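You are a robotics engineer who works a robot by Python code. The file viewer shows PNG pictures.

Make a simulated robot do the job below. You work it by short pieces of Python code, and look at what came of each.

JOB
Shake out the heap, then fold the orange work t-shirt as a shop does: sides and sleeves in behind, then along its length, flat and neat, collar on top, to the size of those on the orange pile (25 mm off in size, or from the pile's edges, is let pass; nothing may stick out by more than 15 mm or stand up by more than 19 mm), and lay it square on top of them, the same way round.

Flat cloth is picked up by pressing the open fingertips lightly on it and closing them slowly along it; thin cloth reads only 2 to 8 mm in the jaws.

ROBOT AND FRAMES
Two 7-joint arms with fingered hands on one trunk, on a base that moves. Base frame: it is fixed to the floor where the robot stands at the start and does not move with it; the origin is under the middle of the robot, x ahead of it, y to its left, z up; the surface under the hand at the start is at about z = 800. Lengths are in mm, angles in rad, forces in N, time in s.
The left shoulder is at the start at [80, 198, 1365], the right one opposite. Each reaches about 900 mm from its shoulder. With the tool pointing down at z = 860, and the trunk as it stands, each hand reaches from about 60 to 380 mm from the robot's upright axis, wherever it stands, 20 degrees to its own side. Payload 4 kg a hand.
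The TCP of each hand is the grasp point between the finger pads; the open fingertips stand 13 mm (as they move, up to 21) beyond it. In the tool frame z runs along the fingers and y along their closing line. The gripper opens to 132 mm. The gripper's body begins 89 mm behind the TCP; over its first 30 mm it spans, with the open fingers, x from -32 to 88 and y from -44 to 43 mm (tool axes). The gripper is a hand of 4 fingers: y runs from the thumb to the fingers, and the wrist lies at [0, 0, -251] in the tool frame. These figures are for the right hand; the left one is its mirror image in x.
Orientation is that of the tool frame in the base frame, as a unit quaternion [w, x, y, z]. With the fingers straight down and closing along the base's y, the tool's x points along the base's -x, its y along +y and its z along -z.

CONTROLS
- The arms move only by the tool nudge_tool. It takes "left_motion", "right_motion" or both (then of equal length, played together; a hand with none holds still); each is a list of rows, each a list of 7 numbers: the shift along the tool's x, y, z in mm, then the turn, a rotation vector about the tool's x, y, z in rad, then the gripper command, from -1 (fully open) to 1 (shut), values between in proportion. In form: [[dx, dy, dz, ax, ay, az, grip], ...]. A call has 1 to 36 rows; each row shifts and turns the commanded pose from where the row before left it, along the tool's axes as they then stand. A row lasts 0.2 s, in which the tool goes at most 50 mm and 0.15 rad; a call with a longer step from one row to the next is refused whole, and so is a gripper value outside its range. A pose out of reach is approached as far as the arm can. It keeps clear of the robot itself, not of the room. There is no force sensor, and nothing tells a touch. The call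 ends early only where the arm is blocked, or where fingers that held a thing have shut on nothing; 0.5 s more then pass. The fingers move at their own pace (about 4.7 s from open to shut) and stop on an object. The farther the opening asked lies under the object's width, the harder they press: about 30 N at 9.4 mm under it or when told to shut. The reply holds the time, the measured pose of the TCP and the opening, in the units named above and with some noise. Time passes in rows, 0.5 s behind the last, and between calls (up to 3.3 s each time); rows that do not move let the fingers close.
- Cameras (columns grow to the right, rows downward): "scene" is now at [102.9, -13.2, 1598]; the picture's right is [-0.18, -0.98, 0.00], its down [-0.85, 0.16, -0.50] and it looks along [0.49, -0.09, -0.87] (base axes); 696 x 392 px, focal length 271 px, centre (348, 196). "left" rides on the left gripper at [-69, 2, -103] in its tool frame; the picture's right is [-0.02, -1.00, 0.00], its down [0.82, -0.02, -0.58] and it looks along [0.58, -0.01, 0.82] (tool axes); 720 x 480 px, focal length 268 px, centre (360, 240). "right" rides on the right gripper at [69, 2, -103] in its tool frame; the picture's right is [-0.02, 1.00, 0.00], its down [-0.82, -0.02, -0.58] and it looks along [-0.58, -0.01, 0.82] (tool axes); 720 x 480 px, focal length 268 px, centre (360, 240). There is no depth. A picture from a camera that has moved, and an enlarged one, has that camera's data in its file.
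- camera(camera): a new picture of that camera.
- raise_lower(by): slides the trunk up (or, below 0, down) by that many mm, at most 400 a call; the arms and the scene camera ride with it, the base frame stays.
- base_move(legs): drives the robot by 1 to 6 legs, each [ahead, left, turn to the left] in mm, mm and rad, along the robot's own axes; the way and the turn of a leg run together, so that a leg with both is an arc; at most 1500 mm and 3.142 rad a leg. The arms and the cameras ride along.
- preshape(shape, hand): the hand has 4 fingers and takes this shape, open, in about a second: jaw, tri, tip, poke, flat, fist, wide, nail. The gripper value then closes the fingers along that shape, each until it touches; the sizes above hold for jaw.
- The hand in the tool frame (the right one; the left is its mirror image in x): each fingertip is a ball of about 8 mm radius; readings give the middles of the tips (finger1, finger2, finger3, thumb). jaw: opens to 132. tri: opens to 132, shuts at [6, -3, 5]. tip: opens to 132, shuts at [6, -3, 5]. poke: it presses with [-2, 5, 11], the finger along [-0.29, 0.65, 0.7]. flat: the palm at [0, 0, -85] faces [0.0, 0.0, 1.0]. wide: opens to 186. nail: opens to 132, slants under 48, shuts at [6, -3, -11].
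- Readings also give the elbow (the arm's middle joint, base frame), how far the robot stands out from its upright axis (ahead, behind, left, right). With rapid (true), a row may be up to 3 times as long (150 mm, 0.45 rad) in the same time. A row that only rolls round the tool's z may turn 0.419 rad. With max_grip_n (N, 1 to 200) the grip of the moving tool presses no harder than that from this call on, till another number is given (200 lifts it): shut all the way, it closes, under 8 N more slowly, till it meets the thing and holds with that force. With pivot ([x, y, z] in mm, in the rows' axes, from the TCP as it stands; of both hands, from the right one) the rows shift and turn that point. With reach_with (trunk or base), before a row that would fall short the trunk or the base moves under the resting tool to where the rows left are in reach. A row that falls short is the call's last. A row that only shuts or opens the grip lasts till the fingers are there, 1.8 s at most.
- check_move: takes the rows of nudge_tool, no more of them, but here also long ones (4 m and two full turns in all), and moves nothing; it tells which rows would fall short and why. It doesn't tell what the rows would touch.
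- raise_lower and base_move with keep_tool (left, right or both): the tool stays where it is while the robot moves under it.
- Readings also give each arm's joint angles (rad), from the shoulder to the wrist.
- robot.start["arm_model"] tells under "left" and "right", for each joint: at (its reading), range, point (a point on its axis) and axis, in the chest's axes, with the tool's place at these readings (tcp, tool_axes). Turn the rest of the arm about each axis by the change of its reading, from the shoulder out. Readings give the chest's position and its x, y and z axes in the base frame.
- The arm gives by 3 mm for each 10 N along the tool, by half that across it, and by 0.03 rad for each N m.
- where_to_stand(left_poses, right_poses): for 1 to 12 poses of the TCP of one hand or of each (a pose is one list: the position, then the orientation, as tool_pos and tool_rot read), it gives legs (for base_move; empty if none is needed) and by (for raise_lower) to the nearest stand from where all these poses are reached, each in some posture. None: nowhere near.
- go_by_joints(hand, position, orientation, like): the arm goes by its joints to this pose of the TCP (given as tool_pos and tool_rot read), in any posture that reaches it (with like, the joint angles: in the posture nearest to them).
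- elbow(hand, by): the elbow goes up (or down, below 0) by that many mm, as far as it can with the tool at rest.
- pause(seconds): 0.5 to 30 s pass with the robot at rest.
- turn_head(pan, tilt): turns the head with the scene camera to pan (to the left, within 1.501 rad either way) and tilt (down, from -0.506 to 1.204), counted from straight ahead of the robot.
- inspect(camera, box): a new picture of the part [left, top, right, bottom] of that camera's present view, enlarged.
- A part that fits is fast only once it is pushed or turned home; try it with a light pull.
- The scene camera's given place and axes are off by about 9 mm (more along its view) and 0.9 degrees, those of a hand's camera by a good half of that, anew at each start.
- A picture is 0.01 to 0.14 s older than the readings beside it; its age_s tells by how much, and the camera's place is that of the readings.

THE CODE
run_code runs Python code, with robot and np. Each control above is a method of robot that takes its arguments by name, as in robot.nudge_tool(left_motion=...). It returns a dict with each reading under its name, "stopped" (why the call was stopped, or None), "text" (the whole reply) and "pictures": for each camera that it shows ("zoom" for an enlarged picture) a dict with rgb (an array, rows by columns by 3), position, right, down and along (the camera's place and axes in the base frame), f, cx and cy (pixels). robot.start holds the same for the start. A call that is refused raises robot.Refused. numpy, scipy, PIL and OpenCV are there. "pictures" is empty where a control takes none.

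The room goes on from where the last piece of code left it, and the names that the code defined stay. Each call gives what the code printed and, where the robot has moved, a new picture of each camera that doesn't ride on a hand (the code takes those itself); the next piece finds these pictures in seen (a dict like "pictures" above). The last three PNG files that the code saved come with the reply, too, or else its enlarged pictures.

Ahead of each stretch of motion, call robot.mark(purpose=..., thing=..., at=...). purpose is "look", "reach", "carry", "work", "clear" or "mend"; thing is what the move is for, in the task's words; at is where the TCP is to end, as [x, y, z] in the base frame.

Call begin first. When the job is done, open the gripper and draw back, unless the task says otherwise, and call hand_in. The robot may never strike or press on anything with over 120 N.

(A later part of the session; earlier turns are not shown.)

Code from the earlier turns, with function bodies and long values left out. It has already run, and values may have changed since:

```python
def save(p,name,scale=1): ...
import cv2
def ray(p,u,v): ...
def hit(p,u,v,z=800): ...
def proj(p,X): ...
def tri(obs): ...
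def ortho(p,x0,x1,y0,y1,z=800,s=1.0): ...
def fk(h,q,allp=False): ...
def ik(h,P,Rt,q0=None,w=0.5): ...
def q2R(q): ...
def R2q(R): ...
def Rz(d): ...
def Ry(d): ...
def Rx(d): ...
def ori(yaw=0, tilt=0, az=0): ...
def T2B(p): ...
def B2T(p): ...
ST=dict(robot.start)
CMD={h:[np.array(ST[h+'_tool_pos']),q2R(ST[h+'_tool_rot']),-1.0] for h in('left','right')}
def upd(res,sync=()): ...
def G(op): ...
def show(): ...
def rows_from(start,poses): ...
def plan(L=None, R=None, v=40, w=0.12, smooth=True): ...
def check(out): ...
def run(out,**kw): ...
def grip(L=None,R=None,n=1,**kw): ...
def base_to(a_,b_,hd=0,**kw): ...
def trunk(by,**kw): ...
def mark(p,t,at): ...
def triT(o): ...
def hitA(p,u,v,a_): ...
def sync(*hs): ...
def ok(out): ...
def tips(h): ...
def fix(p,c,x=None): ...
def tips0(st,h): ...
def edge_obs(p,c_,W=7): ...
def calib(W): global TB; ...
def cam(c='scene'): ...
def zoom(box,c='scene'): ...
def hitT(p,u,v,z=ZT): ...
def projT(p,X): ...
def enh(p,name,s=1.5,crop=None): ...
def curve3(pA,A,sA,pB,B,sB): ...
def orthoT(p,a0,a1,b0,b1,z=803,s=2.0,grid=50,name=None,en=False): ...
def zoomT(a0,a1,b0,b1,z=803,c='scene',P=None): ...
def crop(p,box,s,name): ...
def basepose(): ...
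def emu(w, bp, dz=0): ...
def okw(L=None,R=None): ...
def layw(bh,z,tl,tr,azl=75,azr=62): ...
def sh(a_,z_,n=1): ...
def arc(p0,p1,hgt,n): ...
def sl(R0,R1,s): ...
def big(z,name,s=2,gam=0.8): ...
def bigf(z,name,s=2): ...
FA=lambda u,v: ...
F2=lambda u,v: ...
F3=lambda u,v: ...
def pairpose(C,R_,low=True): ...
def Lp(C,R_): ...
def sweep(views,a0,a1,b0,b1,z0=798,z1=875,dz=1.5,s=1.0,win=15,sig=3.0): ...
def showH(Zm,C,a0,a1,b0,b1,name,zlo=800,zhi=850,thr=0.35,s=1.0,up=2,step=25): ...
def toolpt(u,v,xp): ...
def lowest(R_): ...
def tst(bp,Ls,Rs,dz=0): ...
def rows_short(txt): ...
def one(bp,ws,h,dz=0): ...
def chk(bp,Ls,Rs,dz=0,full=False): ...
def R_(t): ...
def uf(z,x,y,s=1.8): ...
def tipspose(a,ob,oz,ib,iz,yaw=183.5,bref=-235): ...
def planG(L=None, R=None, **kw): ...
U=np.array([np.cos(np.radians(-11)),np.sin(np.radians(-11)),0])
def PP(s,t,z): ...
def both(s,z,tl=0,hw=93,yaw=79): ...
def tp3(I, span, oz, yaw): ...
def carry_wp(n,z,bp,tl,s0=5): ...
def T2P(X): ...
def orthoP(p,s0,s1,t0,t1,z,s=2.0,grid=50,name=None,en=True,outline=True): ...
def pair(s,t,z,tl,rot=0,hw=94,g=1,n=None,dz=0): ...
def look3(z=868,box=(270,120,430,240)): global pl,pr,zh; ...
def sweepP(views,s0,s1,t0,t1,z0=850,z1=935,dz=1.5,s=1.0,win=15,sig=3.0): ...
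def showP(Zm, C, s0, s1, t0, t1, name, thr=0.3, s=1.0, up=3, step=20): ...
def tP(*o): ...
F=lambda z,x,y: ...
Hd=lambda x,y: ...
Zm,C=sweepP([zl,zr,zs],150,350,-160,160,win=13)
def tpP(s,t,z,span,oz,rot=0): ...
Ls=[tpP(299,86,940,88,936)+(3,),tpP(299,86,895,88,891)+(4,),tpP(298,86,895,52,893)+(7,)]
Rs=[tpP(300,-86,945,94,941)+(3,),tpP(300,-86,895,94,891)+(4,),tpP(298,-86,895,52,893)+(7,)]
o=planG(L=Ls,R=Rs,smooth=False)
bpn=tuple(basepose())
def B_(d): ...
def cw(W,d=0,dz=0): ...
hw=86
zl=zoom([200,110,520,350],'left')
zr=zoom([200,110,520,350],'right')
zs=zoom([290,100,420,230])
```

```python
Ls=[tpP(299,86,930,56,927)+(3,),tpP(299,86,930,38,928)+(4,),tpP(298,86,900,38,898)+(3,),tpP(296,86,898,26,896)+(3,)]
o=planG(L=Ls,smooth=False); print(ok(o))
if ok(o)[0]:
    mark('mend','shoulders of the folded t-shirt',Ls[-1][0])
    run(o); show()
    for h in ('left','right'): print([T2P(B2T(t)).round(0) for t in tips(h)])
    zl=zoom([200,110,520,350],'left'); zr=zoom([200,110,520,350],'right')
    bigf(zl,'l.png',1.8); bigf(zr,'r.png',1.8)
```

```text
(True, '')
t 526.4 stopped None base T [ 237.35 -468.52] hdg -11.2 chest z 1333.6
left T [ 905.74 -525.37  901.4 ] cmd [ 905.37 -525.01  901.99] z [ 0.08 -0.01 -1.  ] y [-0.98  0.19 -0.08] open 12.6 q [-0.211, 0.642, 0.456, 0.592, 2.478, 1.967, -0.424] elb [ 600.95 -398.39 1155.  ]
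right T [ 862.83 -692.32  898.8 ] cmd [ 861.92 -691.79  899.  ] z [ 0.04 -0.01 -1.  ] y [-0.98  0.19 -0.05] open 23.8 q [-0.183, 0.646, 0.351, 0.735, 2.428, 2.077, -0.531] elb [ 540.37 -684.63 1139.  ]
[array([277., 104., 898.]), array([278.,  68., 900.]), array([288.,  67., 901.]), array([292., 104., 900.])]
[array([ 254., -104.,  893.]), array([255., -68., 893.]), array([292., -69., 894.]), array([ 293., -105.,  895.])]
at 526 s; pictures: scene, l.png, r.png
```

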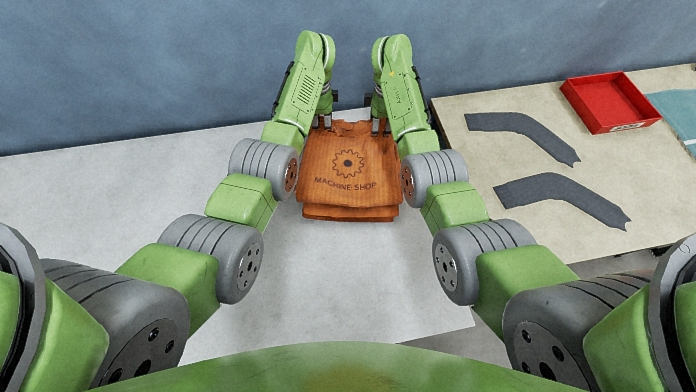

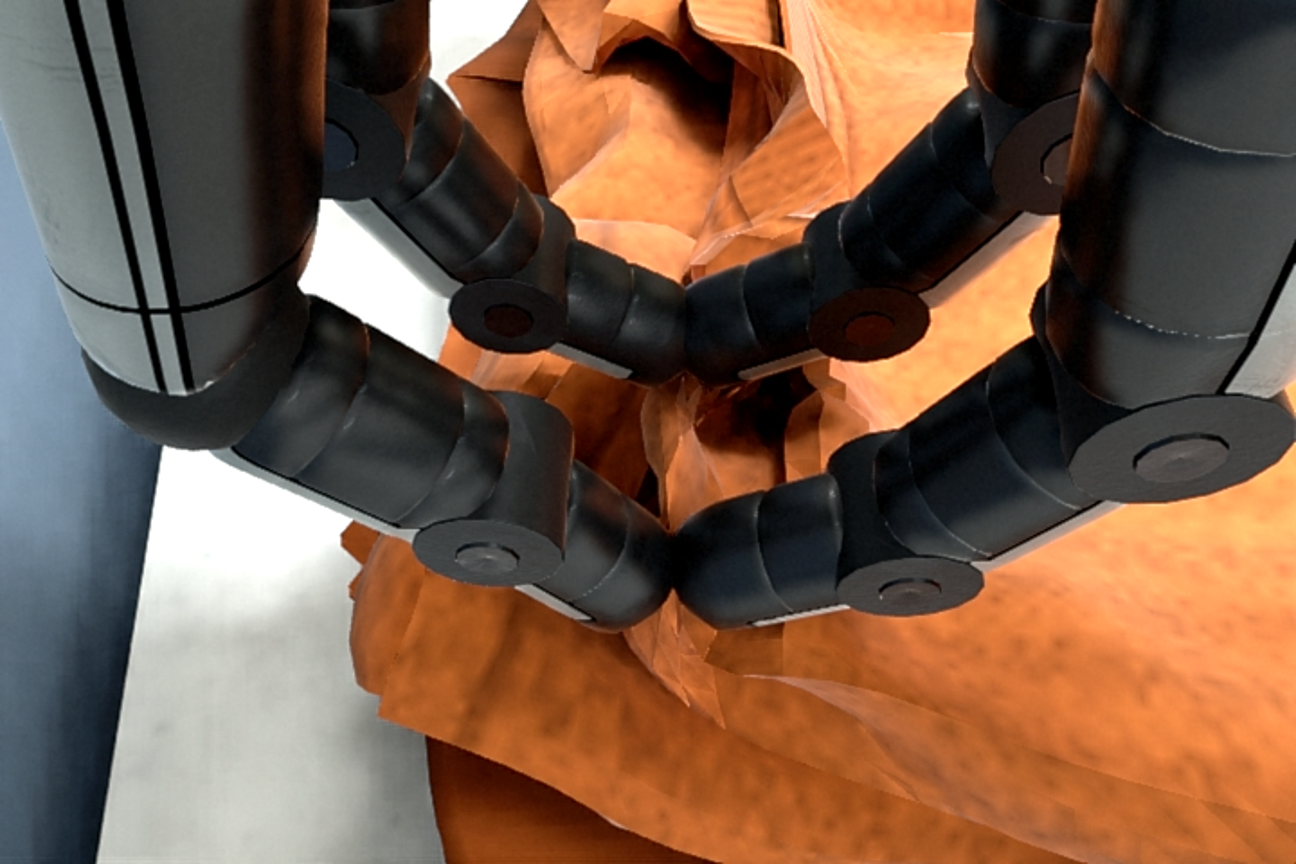

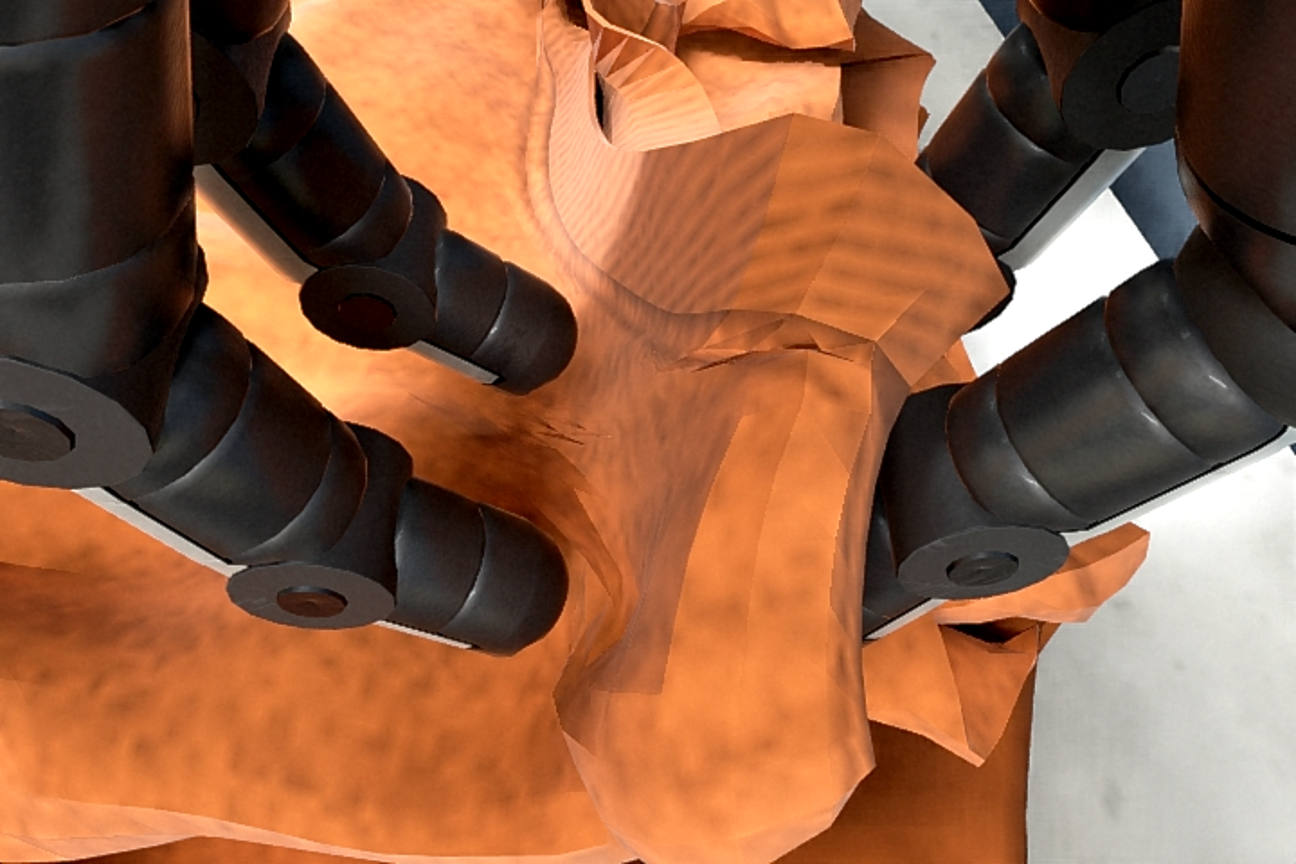

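```python
Ls=[tpP(297,88,915,28,913)+(2,),tpP(305,88,930,58,926)+(6,)]
o=planG(L=Ls,smooth=False); print(ok(o))
if ok(o)[0]:
    run(o); show()
    for h in ('left','right'): print([T2P(B2T(t)).round(0) for t in tips(h)])
    zl=zoom([220,100,500,330],'left'); bigf(zl,'l.png',1.8)
    zr=zoom([260,280,460,430],'right'); bigf(zr,'r.png',1.5)
    orthoP(zl,200,350,0,160,898,5,10,'o.png',True,False)
```

```text
(True, '')
t 528.4 stopped None base T [ 237.35 -468.52] hdg -11.2 chest z 1333.6
left T [ 898.69 -521.91  932.1 ] cmd [ 898.95 -521.73  932.99] z [ 0.07 -0.01 -1.  ] y [-0.98  0.19 -0.07] open 42.0 q [-0.209, 0.588, 0.569, 0.613, 2.407, 2.103, -0.503] elb [ 597.12 -396.55 1160.  ]
right T [ 862.74 -692.35  898.9 ] cmd [ 861.92 -691.79  899.  ] z [ 0.04 -0.01 -1.  ] y [-0.98  0.19 -0.05] open 23.8 q [-0.183, 0.646, 0.351, 0.735, 2.428, 2.077, -0.531] elb [ 540.37 -684.63 1139.  ]
[array([247., 106., 925.]), array([246.,  70., 925.]), array([305.,  69., 929.]), array([305., 107., 928.])]
[array([ 254., -104.,  893.]), array([254., -69., 893.]), array([292., -69., 895.]), array([ 293., -105.,  895.])]
at 528 s; pictures: scene, l.png, r.png, o.png
```

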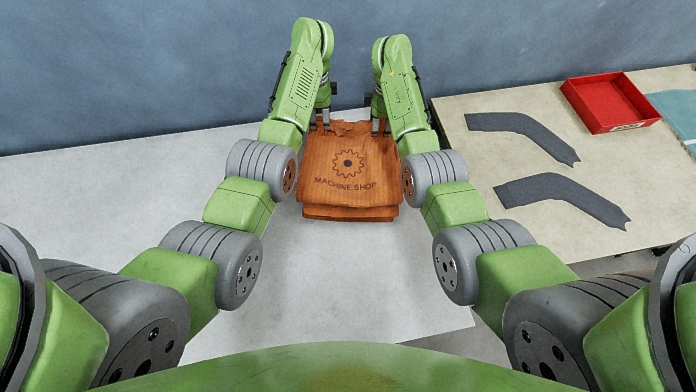

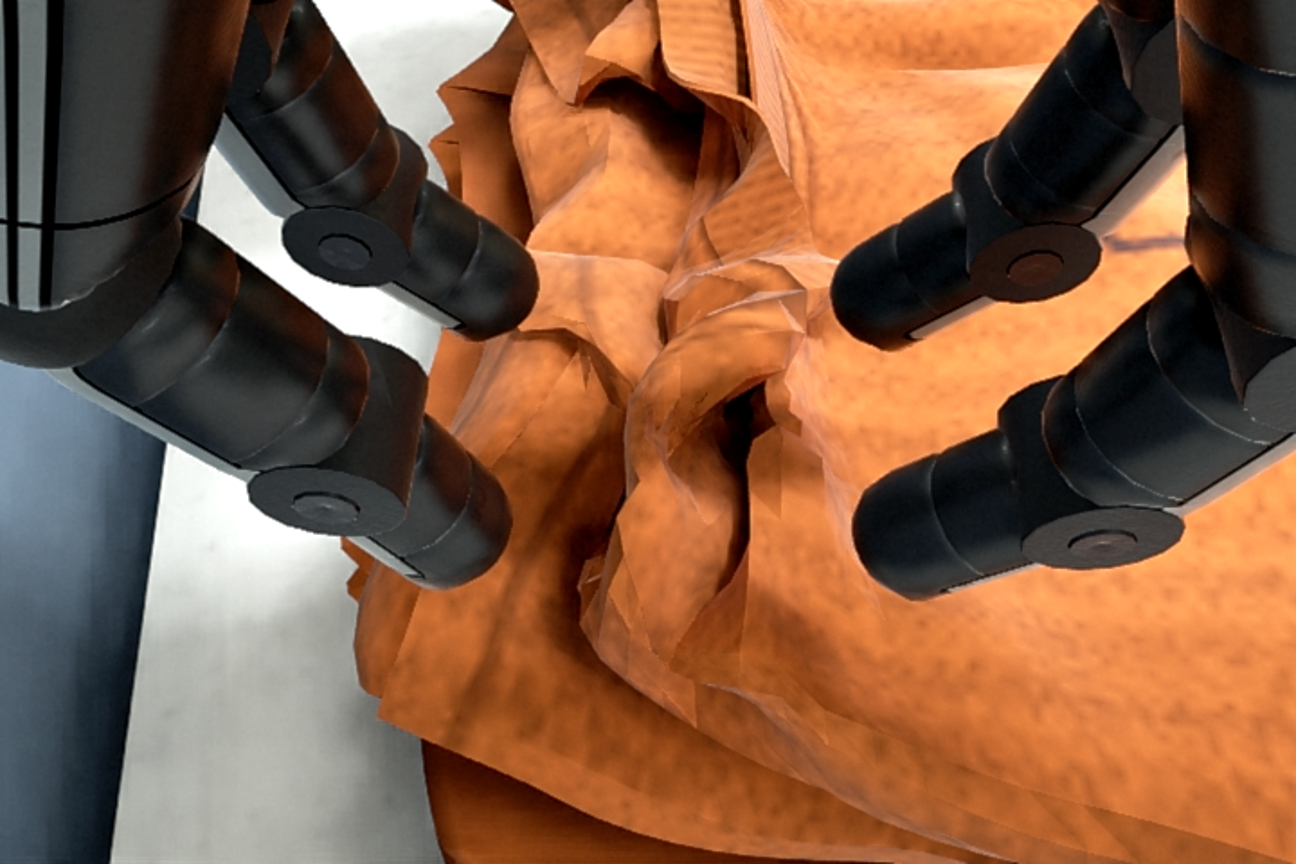

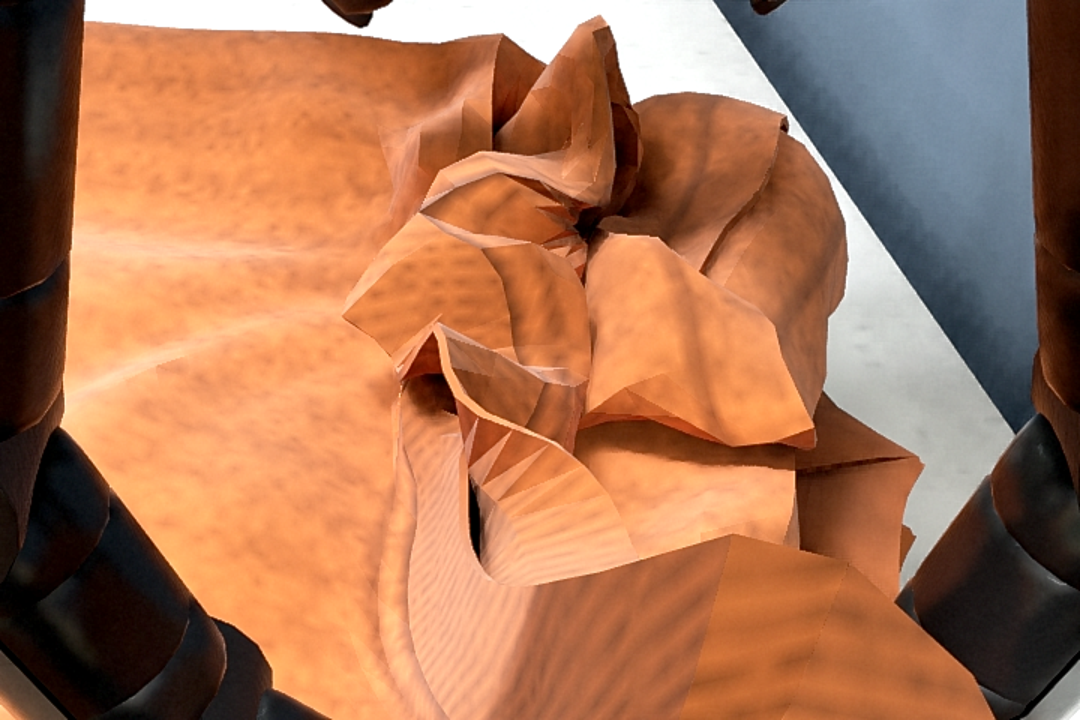

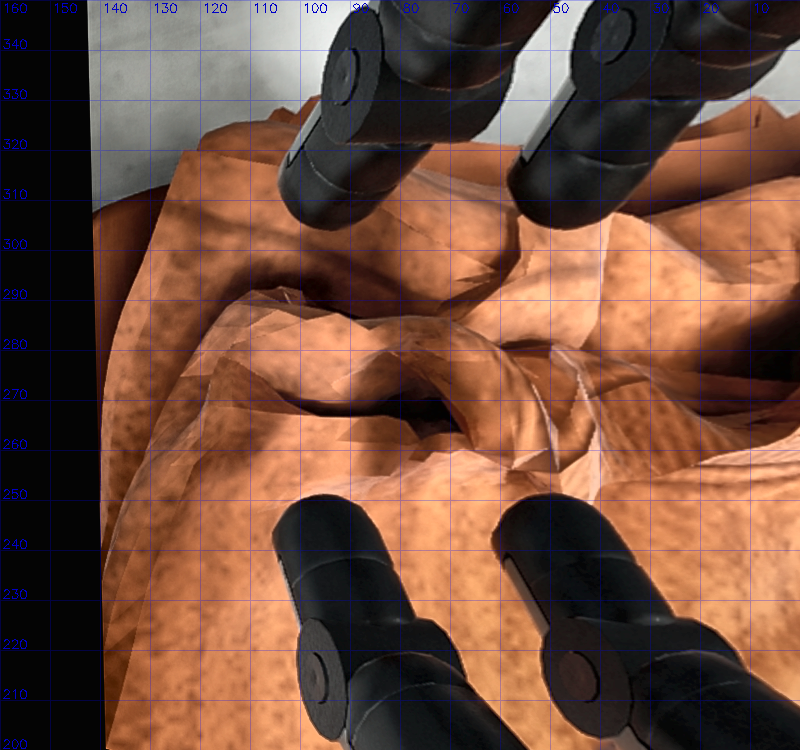

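```python
Ls=[tpP(306,92,922,42,920)+(3,),tpP(306,92,889,42,887)+(4,)]
o=planG(L=Ls,smooth=False)
for k in range(3): o['left'][k][2]=o['left'][2][2]
print(ok(o))
if ok(o)[0]:
    run(o); show()
    for h in ('left','right'): print([T2P(B2T(t)).round(0) for t in tips(h)])
    zl=zoom([220,100,500,330],'left'); bigf(zl,'l.png',1.8)
    zr=zoom([260,280,460,430],'right'); bigf(zr,'r.png',1.5)
```

```text
(True, '')
t 530.2 stopped None base T [ 237.35 -468.52] hdg -11.2 chest z 1333.6
left T [ 908.55 -519.19  892.8 ] cmd [ 908.61 -519.53  892.99] z [ 0.05 -0.01 -1.  ] y [-0.98  0.19 -0.05] open 26.2 q [-0.197, 0.7, 0.393, 0.552, 2.498, 1.943, -0.426] elb [ 609.49 -398.57 1160.  ]
right T [ 862.83 -692.32  898.9 ] cmd [ 861.92 -691.79  899.  ] z [ 0.04 -0.01 -1.  ] y [-0.98  0.19 -0.05] open 23.8 q [-0.183, 0.646, 0.351, 0.735, 2.428, 2.077, -0.531] elb [ 540.37 -684.63 1139.  ]
[array([264., 110., 887.]), array([264.,  75., 887.]), array([307.,  74., 889.]), array([306., 112., 889.])]
[array([ 254., -104.,  893.]), array([255., -68., 893.]), array([292., -69., 895.]), array([ 293., -105.,  895.])]
at 530 s; pictures: scene, l.png, r.png
```

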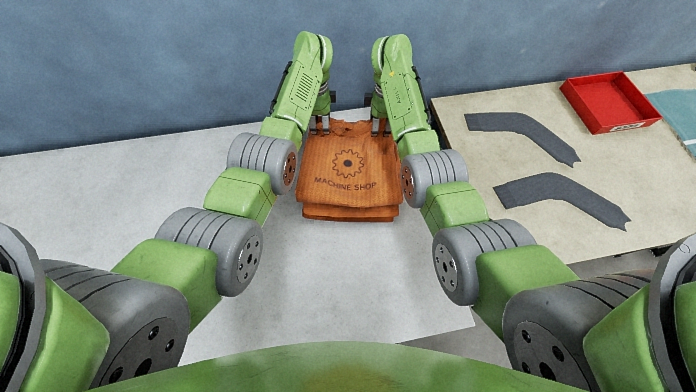

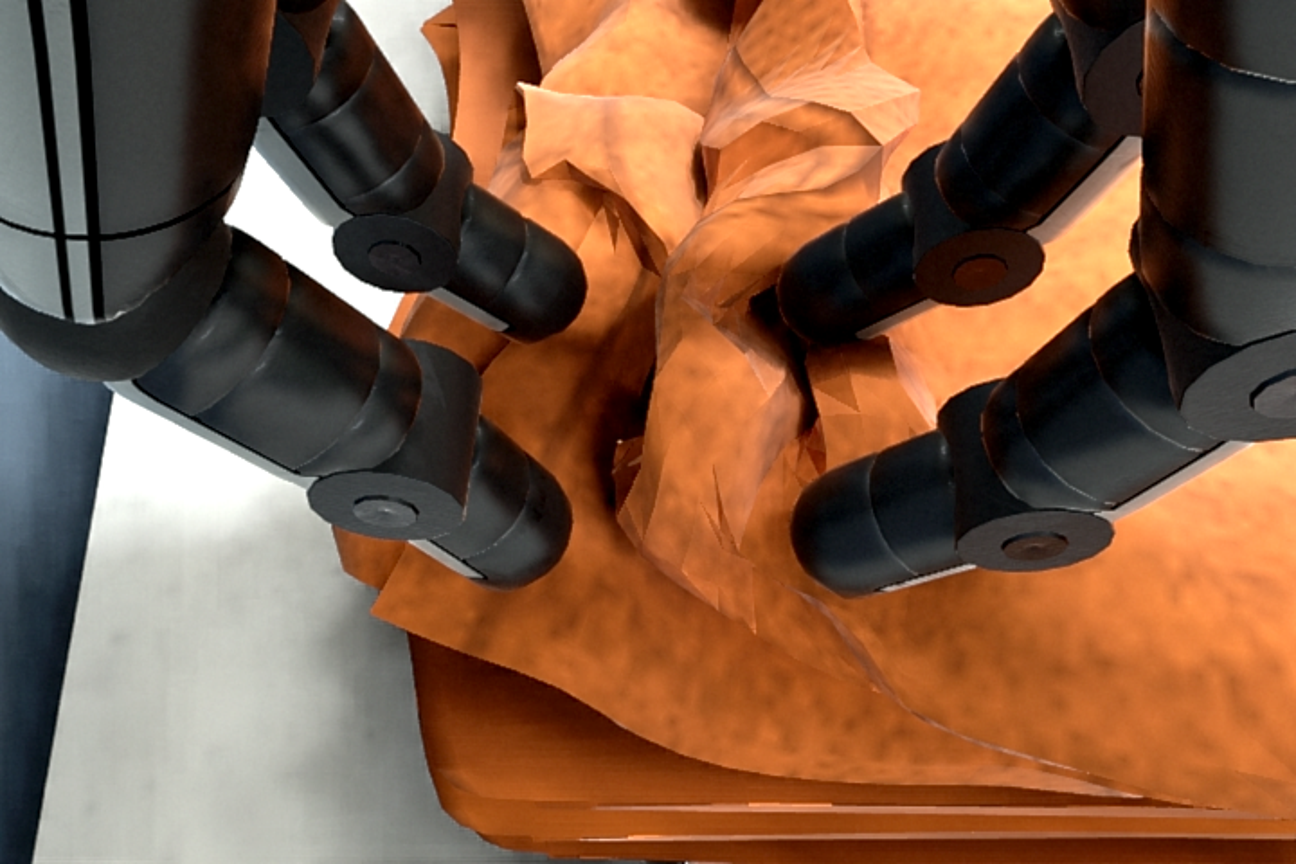

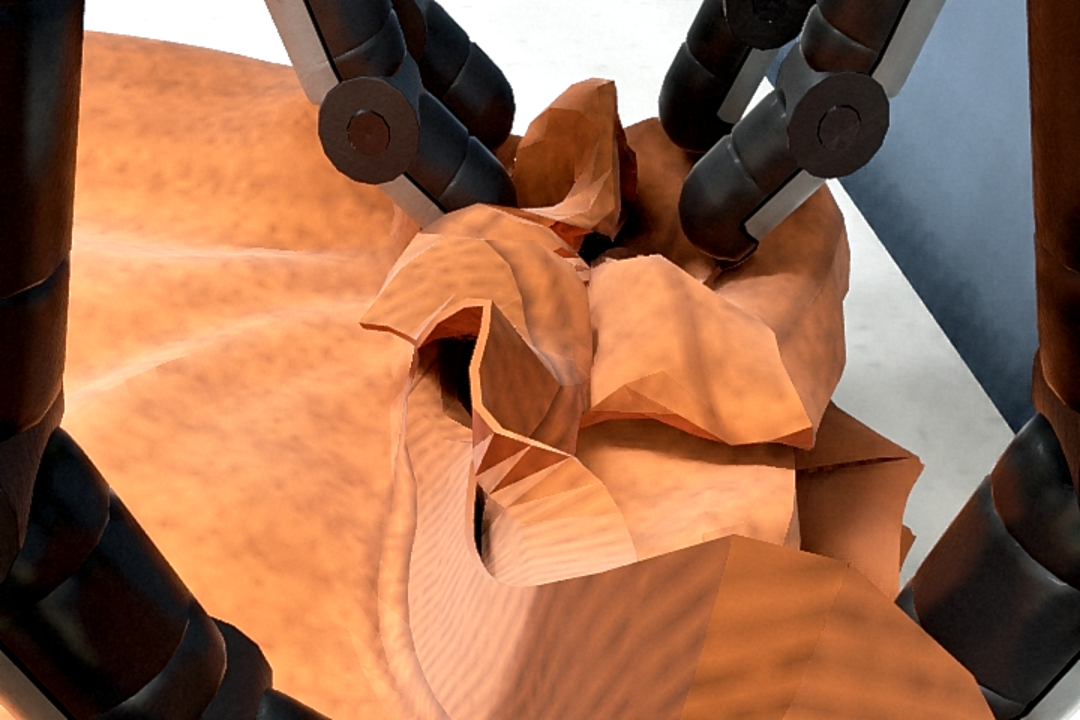

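```python
Lc=T2P(B2T(CMD['left'][0])); Rc=T2P(B2T(CMD['right'][0]))
o=plan(L=[(PP(Lc[0]+1,92,889.5),None,None,1),(PP(Lc[0]+4,92,889.5),None,1,4)],R=[(PP(Rc[0],-86,899),None,None,1),(PP(Rc[0]+5,-86,899),None,1,4)],smooth=False)
print(ok(o))
if ok(o)[0]:
    run(o,max_grip_n=14); grip(L=1,R=1,n=1); show()
    zl=zoom([220,100,500,330],'left'); zr=zoom([220,100,500,330],'right')
    bigf(zl,'l.png',1.6); bigf(zr,'r.png',1.6)
```

```text
(True, '')
t 532.4 stopped None base T [ 237.35 -468.52] hdg -11.2 chest z 1333.6
left T [ 912.3  -520.52  889.6 ] cmd [ 912.53 -520.29  889.5 ] z [ 0.05 -0.01 -1.  ] y [-0.98  0.19 -0.05] open 0.0 q [-0.197, 0.738, 0.354, 0.529, 2.515, 1.911, -0.41] elb [ 614.26 -400.07 1164.  ]
right T [ 867.56 -693.1   899.1 ] cmd [ 866.83 -692.74  899.  ] z [ 0.04 -0.01 -1.  ] y [-0.98  0.19 -0.05] open 10.5 q [-0.182, 0.679, 0.326, 0.712, 2.44, 2.054, -0.52] elb [ 545.75 -684.86 1144.  ]
at 533 s; pictures: scene, l.png, r.png
```

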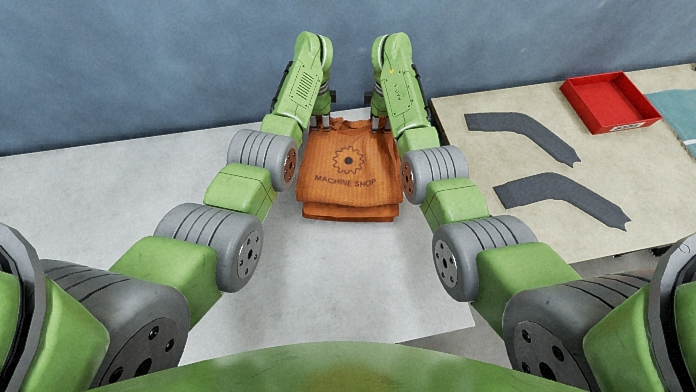

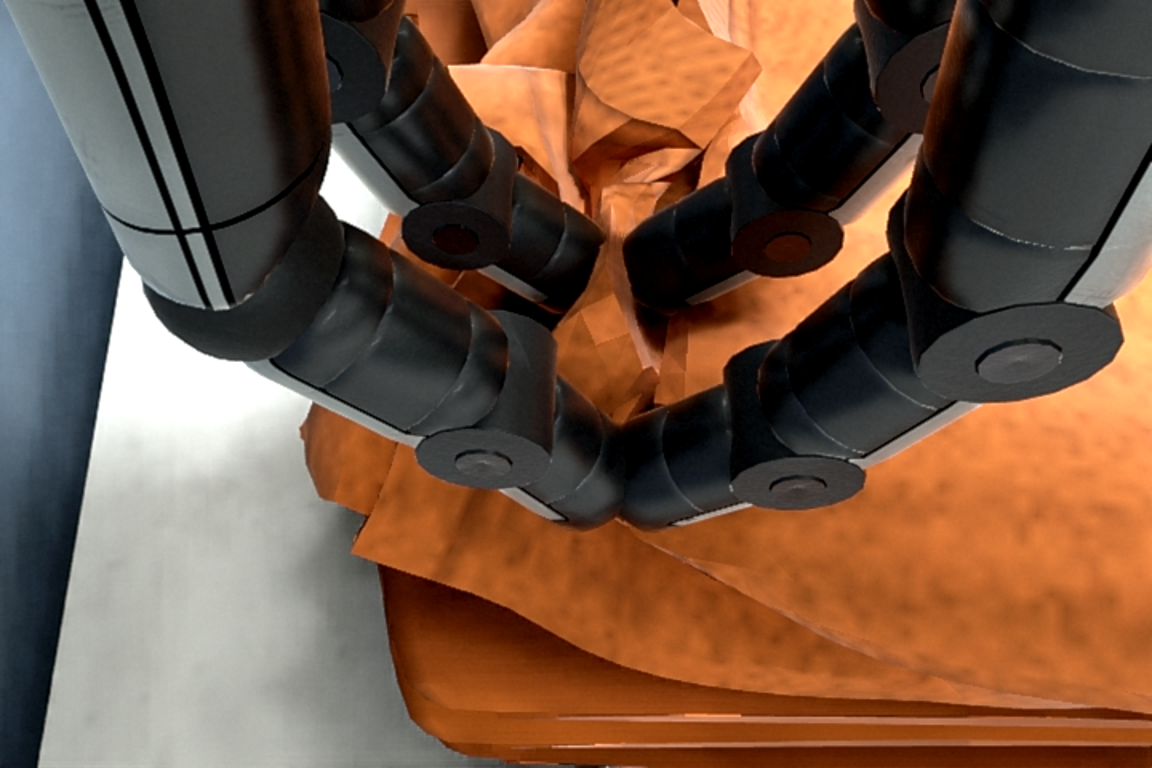

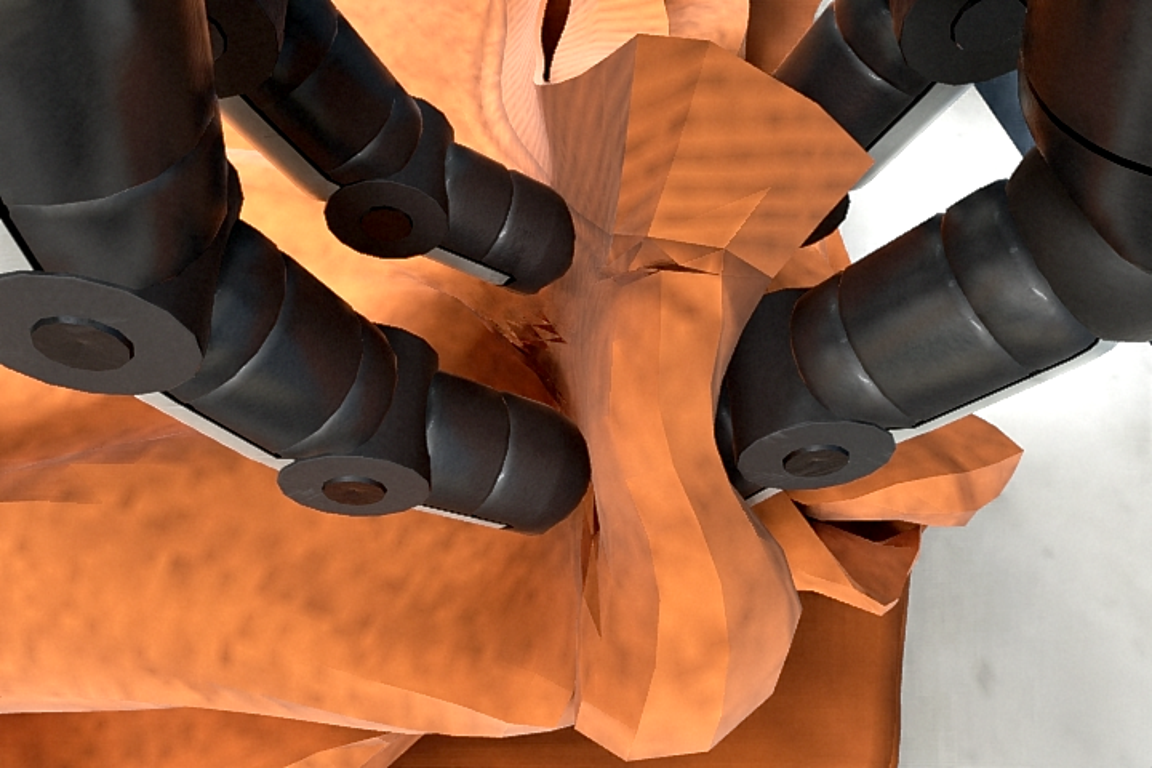

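```python
Ls=[tpP(298,90,893,34,891)+(3,),tpP(308,87,915,66,914)+(5,),tpP(309,86,905,76,906)+(3,),tpP(309,86,881,76,882)+(3,),tpP(306,86,880,46,881)+(6,)]
o=planG(L=Ls,smooth=False); print(ok(o))
if ok(o)[0]:
    run(o,max_grip_n=14); show()
    print([T2P(B2T(t)).round(0) for t in tips('left')])
    zl=zoom([220,100,500,330],'left'); bigf(zl,'l.png',1.8)
    zr=zoom([260,280,460,430],'right'); bigf(zr,'r.png',1.5)
```

```text
(True, '')
t 541.0 stopped None base T [ 237.35 -468.52] hdg -11.2 chest z 1333.6
left T [ 905.77 -525.15  885.6 ] cmd [ 905.82 -525.1   885.5 ] z [-0.01  0.01 -1.  ] y [-0.98  0.19  0.02] open 30.8 q [-0.204, 0.846, 0.26, 0.45, 2.522, 1.913, -0.401] elb [ 625.12 -406.86 1180.  ]
right T [ 867.68 -693.16  899.1 ] cmd [ 866.83 -692.74  899.  ] z [ 0.04 -0.01 -1.  ] y [-0.98  0.19 -0.05] open 9.8 q [-0.182, 0.677, 0.328, 0.712, 2.44, 2.054, -0.52] elb [ 545.42 -683.92 1143.  ]
[array([258., 103., 880.]), array([259.,  68., 880.]), array([306.,  68., 880.]), array([306., 105., 881.])]
at 541 s; pictures: scene, l.png, r.png
```

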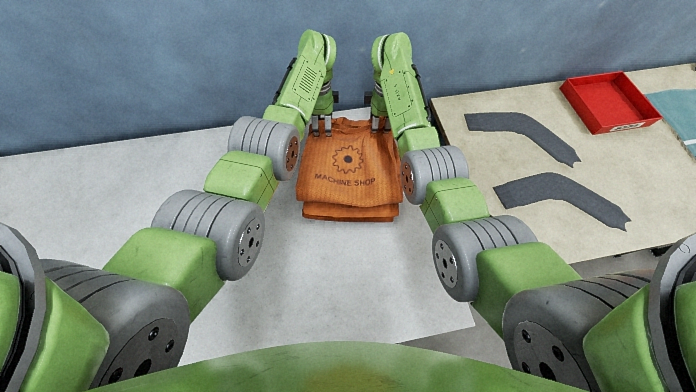

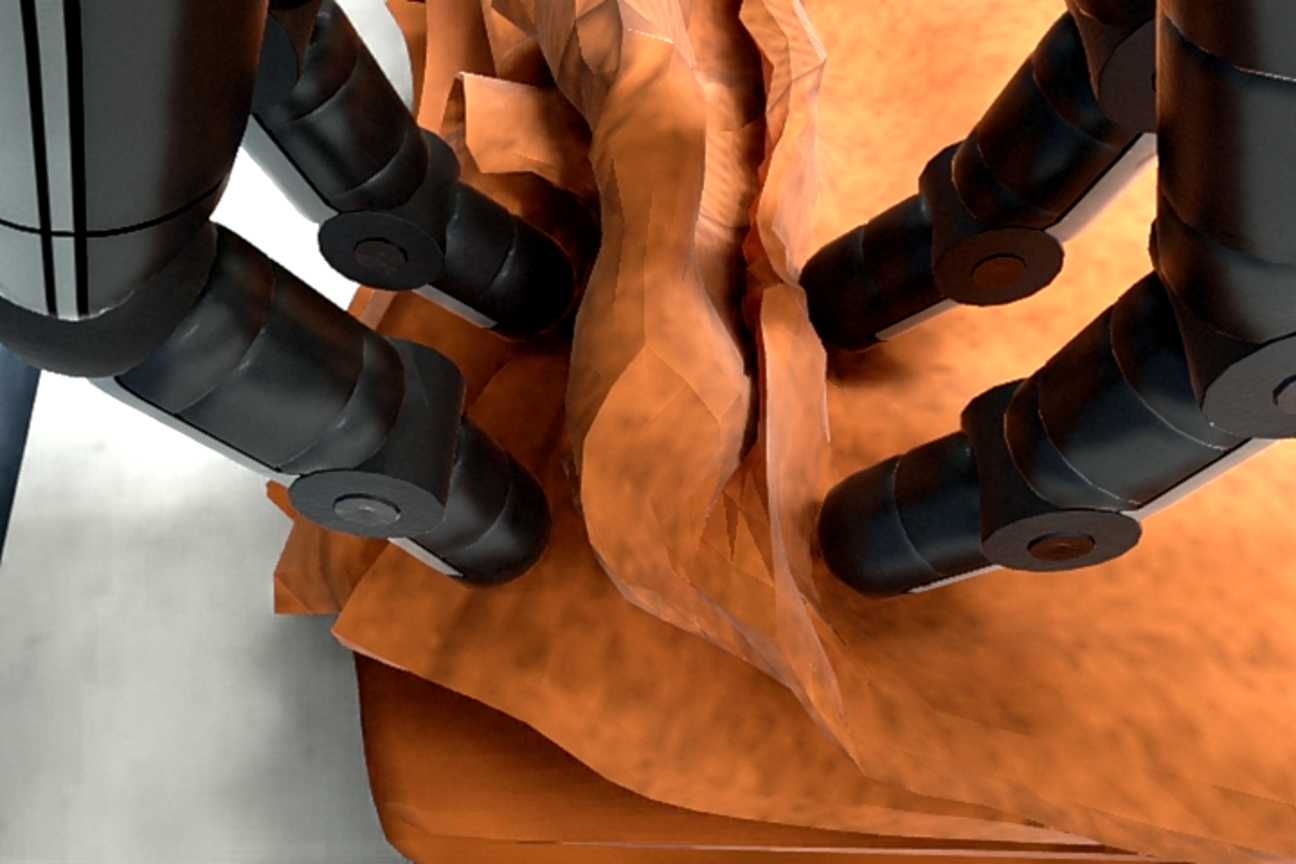

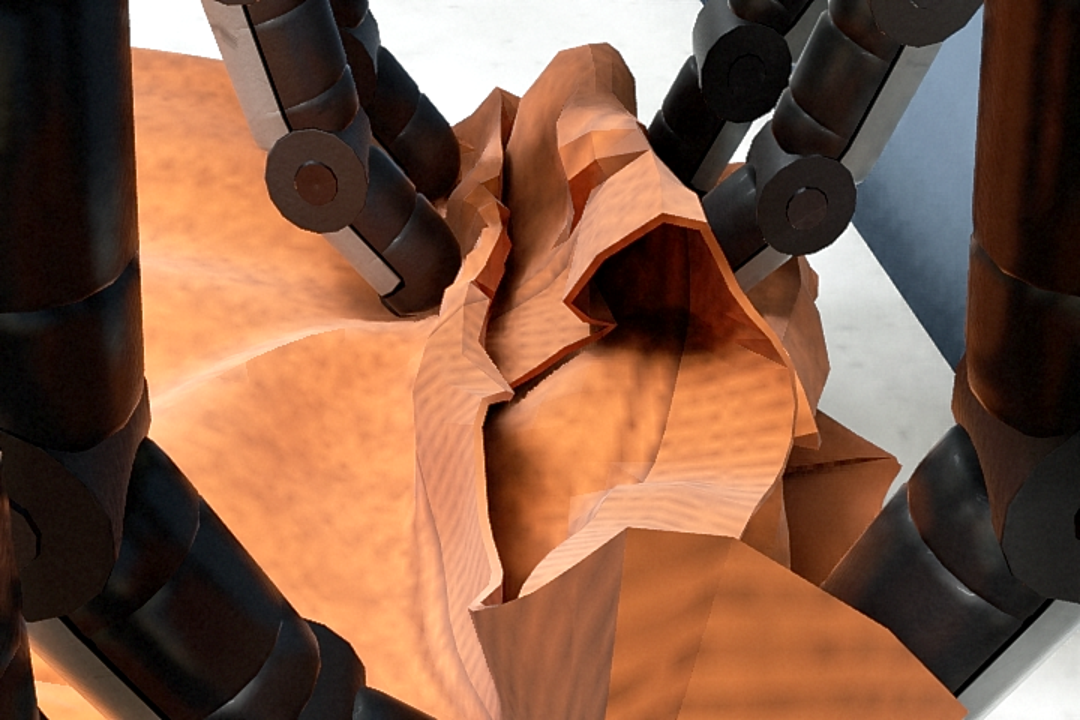

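```python
Lc=T2P(B2T(CMD['left'][0]))
o=plan(L=[(PP(Lc[0],86,888),ori(79,4,-11),1,3)],smooth=False)
print(ok(o))
run(o,max_grip_n=14); grip(L=1,n=1); show()
zl=zoom([220,100,500,330],'left'); bigf(zl,'l.png',1.6)
Ls=[(PP(272,86,912),ori(79,5,-11),1,2),(PP(235,86,950),ori(79,8,-11),1,3)]
Rs=[(PP(270,-86,918),ori(79,5,-11),1,2),(PP(238,-86,954),ori(79,8,-11),1,3)]
o=plan(L=Ls,R=Rs); print(ok(o))
if ST['left_opening']>2 and ok(o)[0]:
    mark('mend','fold of the t-shirt, drawn back to the pile edge',PP(-130,86,1130))
    run(o); show(); look3(875)
```

```text
(True, '')
t 542.9 stopped None base T [ 237.35 -468.52] hdg -11.2 chest z 1333.6
left T [ 905.23 -525.13  888.1 ] cmd [ 905.82 -525.1   888.  ] z [ 0.07 -0.01 -1.  ] y [-0.98  0.19 -0.07] open 0.0 q [-0.211, 0.675, 0.389, 0.586, 2.498, 1.929, -0.408] elb [ 603.5  -399.61 1153.  ]
right T [ 867.37 -693.16  899.2 ] cmd [ 866.83 -692.74  899.  ] z [ 0.04 -0.01 -1.  ] y [-0.98  0.19 -0.05] open 9.8 q [-0.182, 0.681, 0.326, 0.71, 2.44, 2.053, -0.518] elb [ 545.75 -684.86 1144.  ]
(True, '')
at 544 s; pictures: scene, l.png
```

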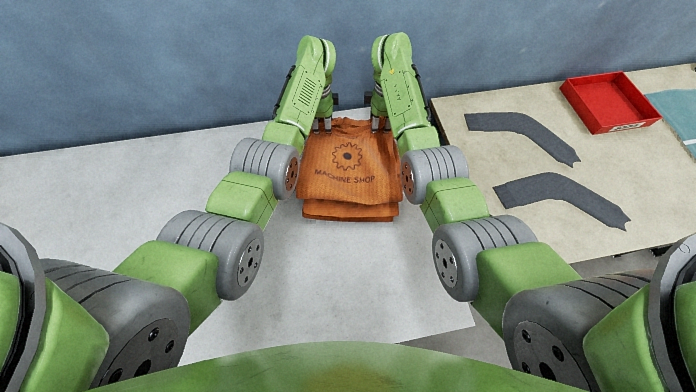

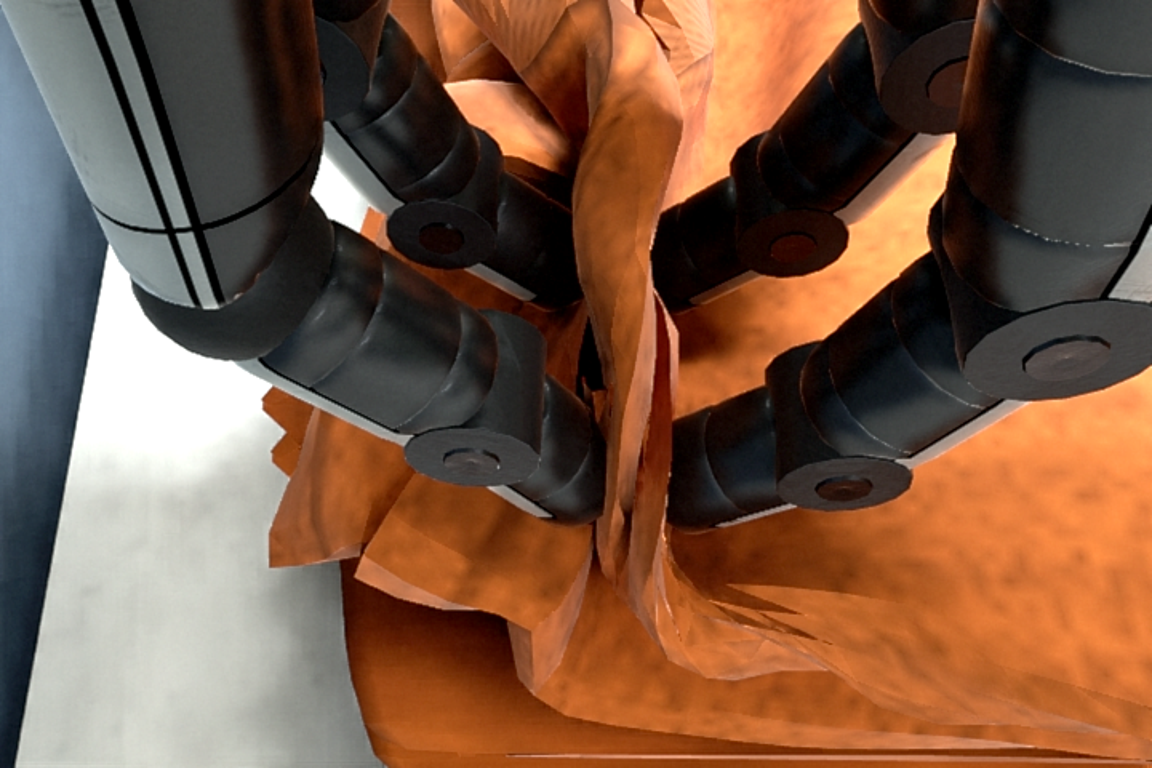

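```python
Ls=[(PP(272,86,912),ori(79,5,-11),1,2),(PP(250,86,936),ori(79,7,-11),1,2)]
Rs=[(PP(270,-86,918),ori(79,5,-11),1,2),(PP(250,-86,942),ori(79,7,-11),1,2)]
o=plan(L=Ls,R=Rs); print(ok(o))
mark('mend','fold of the t-shirt, drawn back to the pile edge',PP(-130,86,1130))
run(o); show()
zl=zoom([200,60,520,330],'left'); zr=zoom([200,60,520,330],'right')
bigf(zl,'l.png',1.7); bigf(zr,'r.png',1.7)
```

```text
(True, '')
t 548.7 stopped None base T [ 237.35 -468.52] hdg -11.2 chest z 1333.6
left T [ 873.   -519.38  935.7 ] cmd [ 873.32 -518.78  936.  ] z [ 0.12 -0.02 -0.99] y [-0.97  0.19 -0.12] open 0.0 q [-0.23, 0.386, 0.696, 0.789, 2.344, 2.18, -0.534] elb [ 564.41 -387.9  1131.  ]
right T [ 840.73 -688.53  942.2 ] cmd [ 840.5  -687.62  942.  ] z [ 0.12 -0.02 -0.99] y [-0.97  0.19 -0.12] open 9.8 q [-0.195, 0.421, 0.581, 0.929, 2.293, 2.272, -0.642] elb [ 508.37 -681.03 1120.  ]
at 549 s; pictures: scene, l.png, r.png
```

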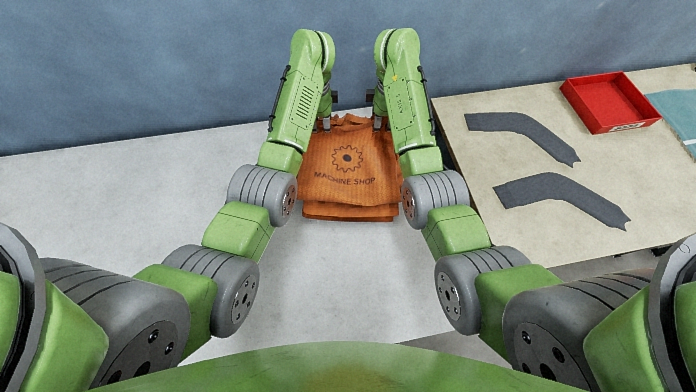

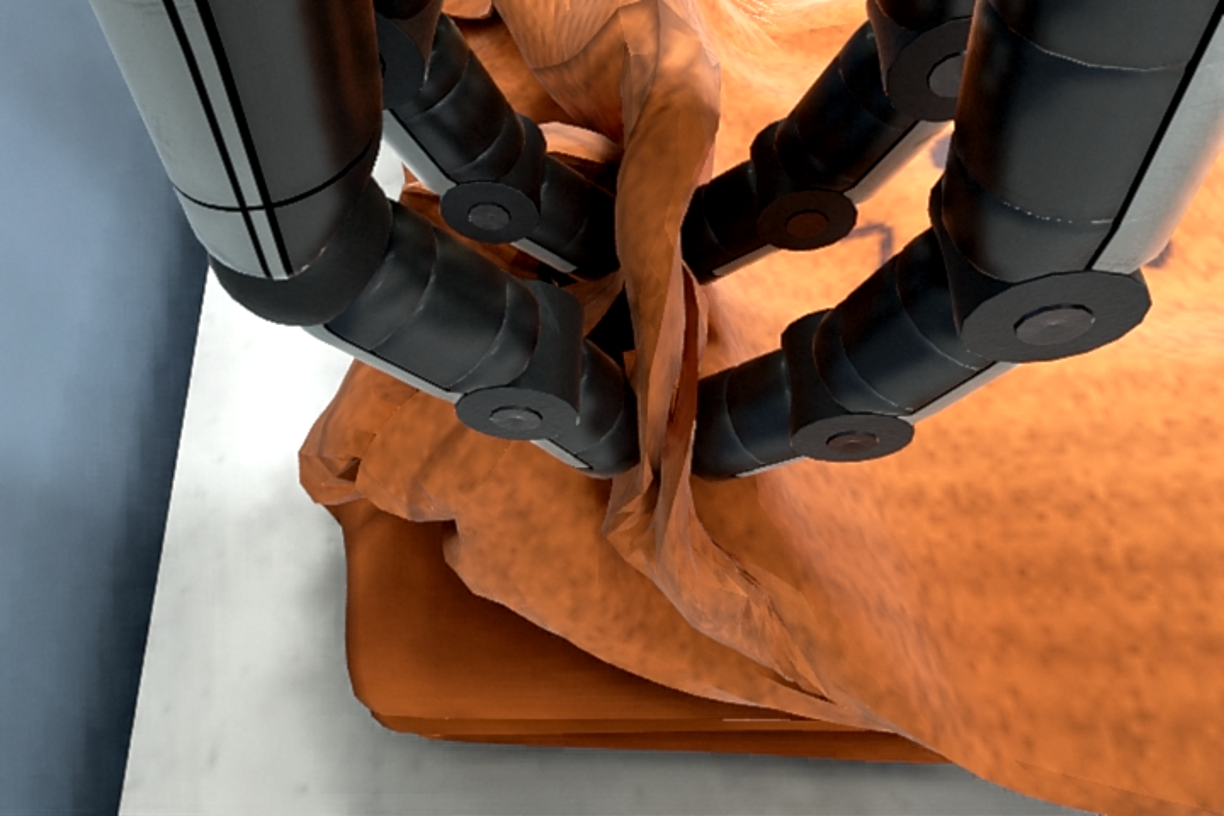

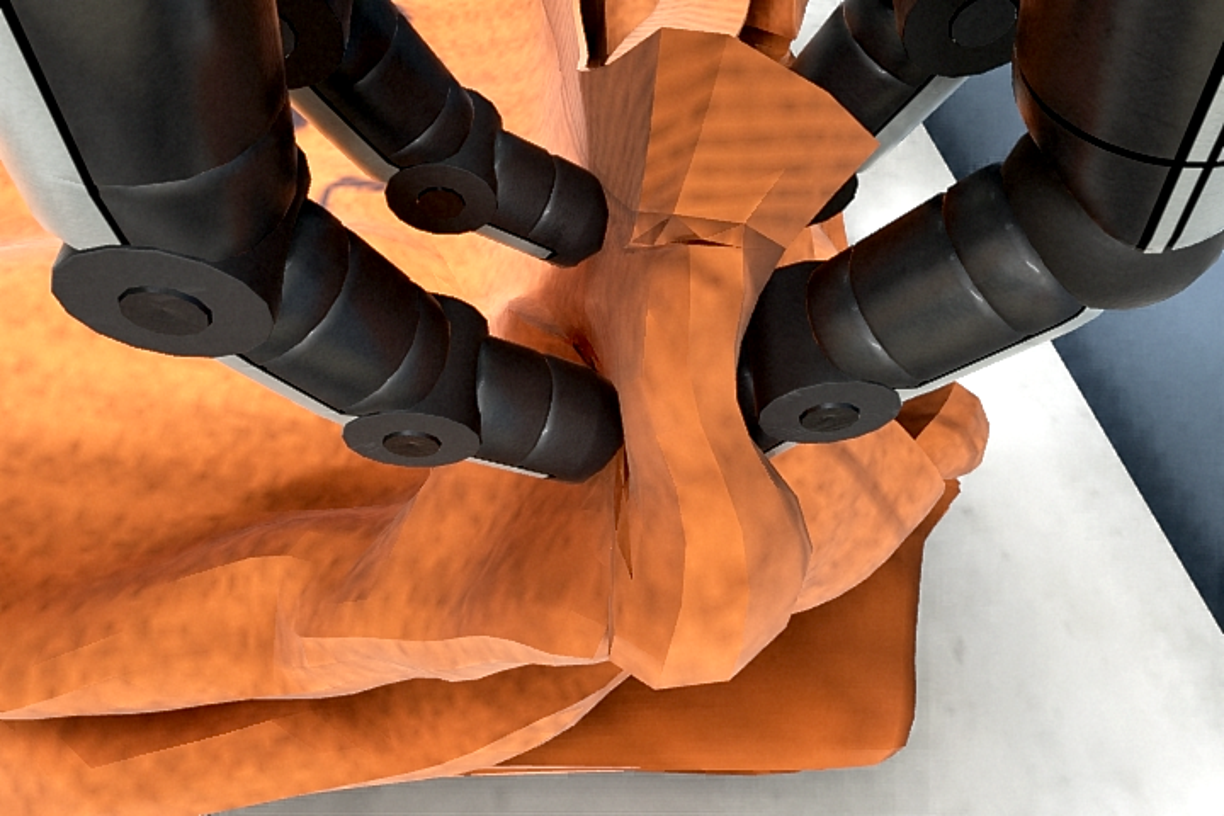

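```python
zr=zoom([250,270,470,430],'right'); bigf(zr,'r.png',1.6)
zs=zoom([290,95,420,230]); big(zs,'z.png',1.8)
zl=zoom([320,140,470,300],'left'); bigf(zl,'l.png',1.6)
```

```text
at 552 s; pictures: r.png, z.png, l.png
```

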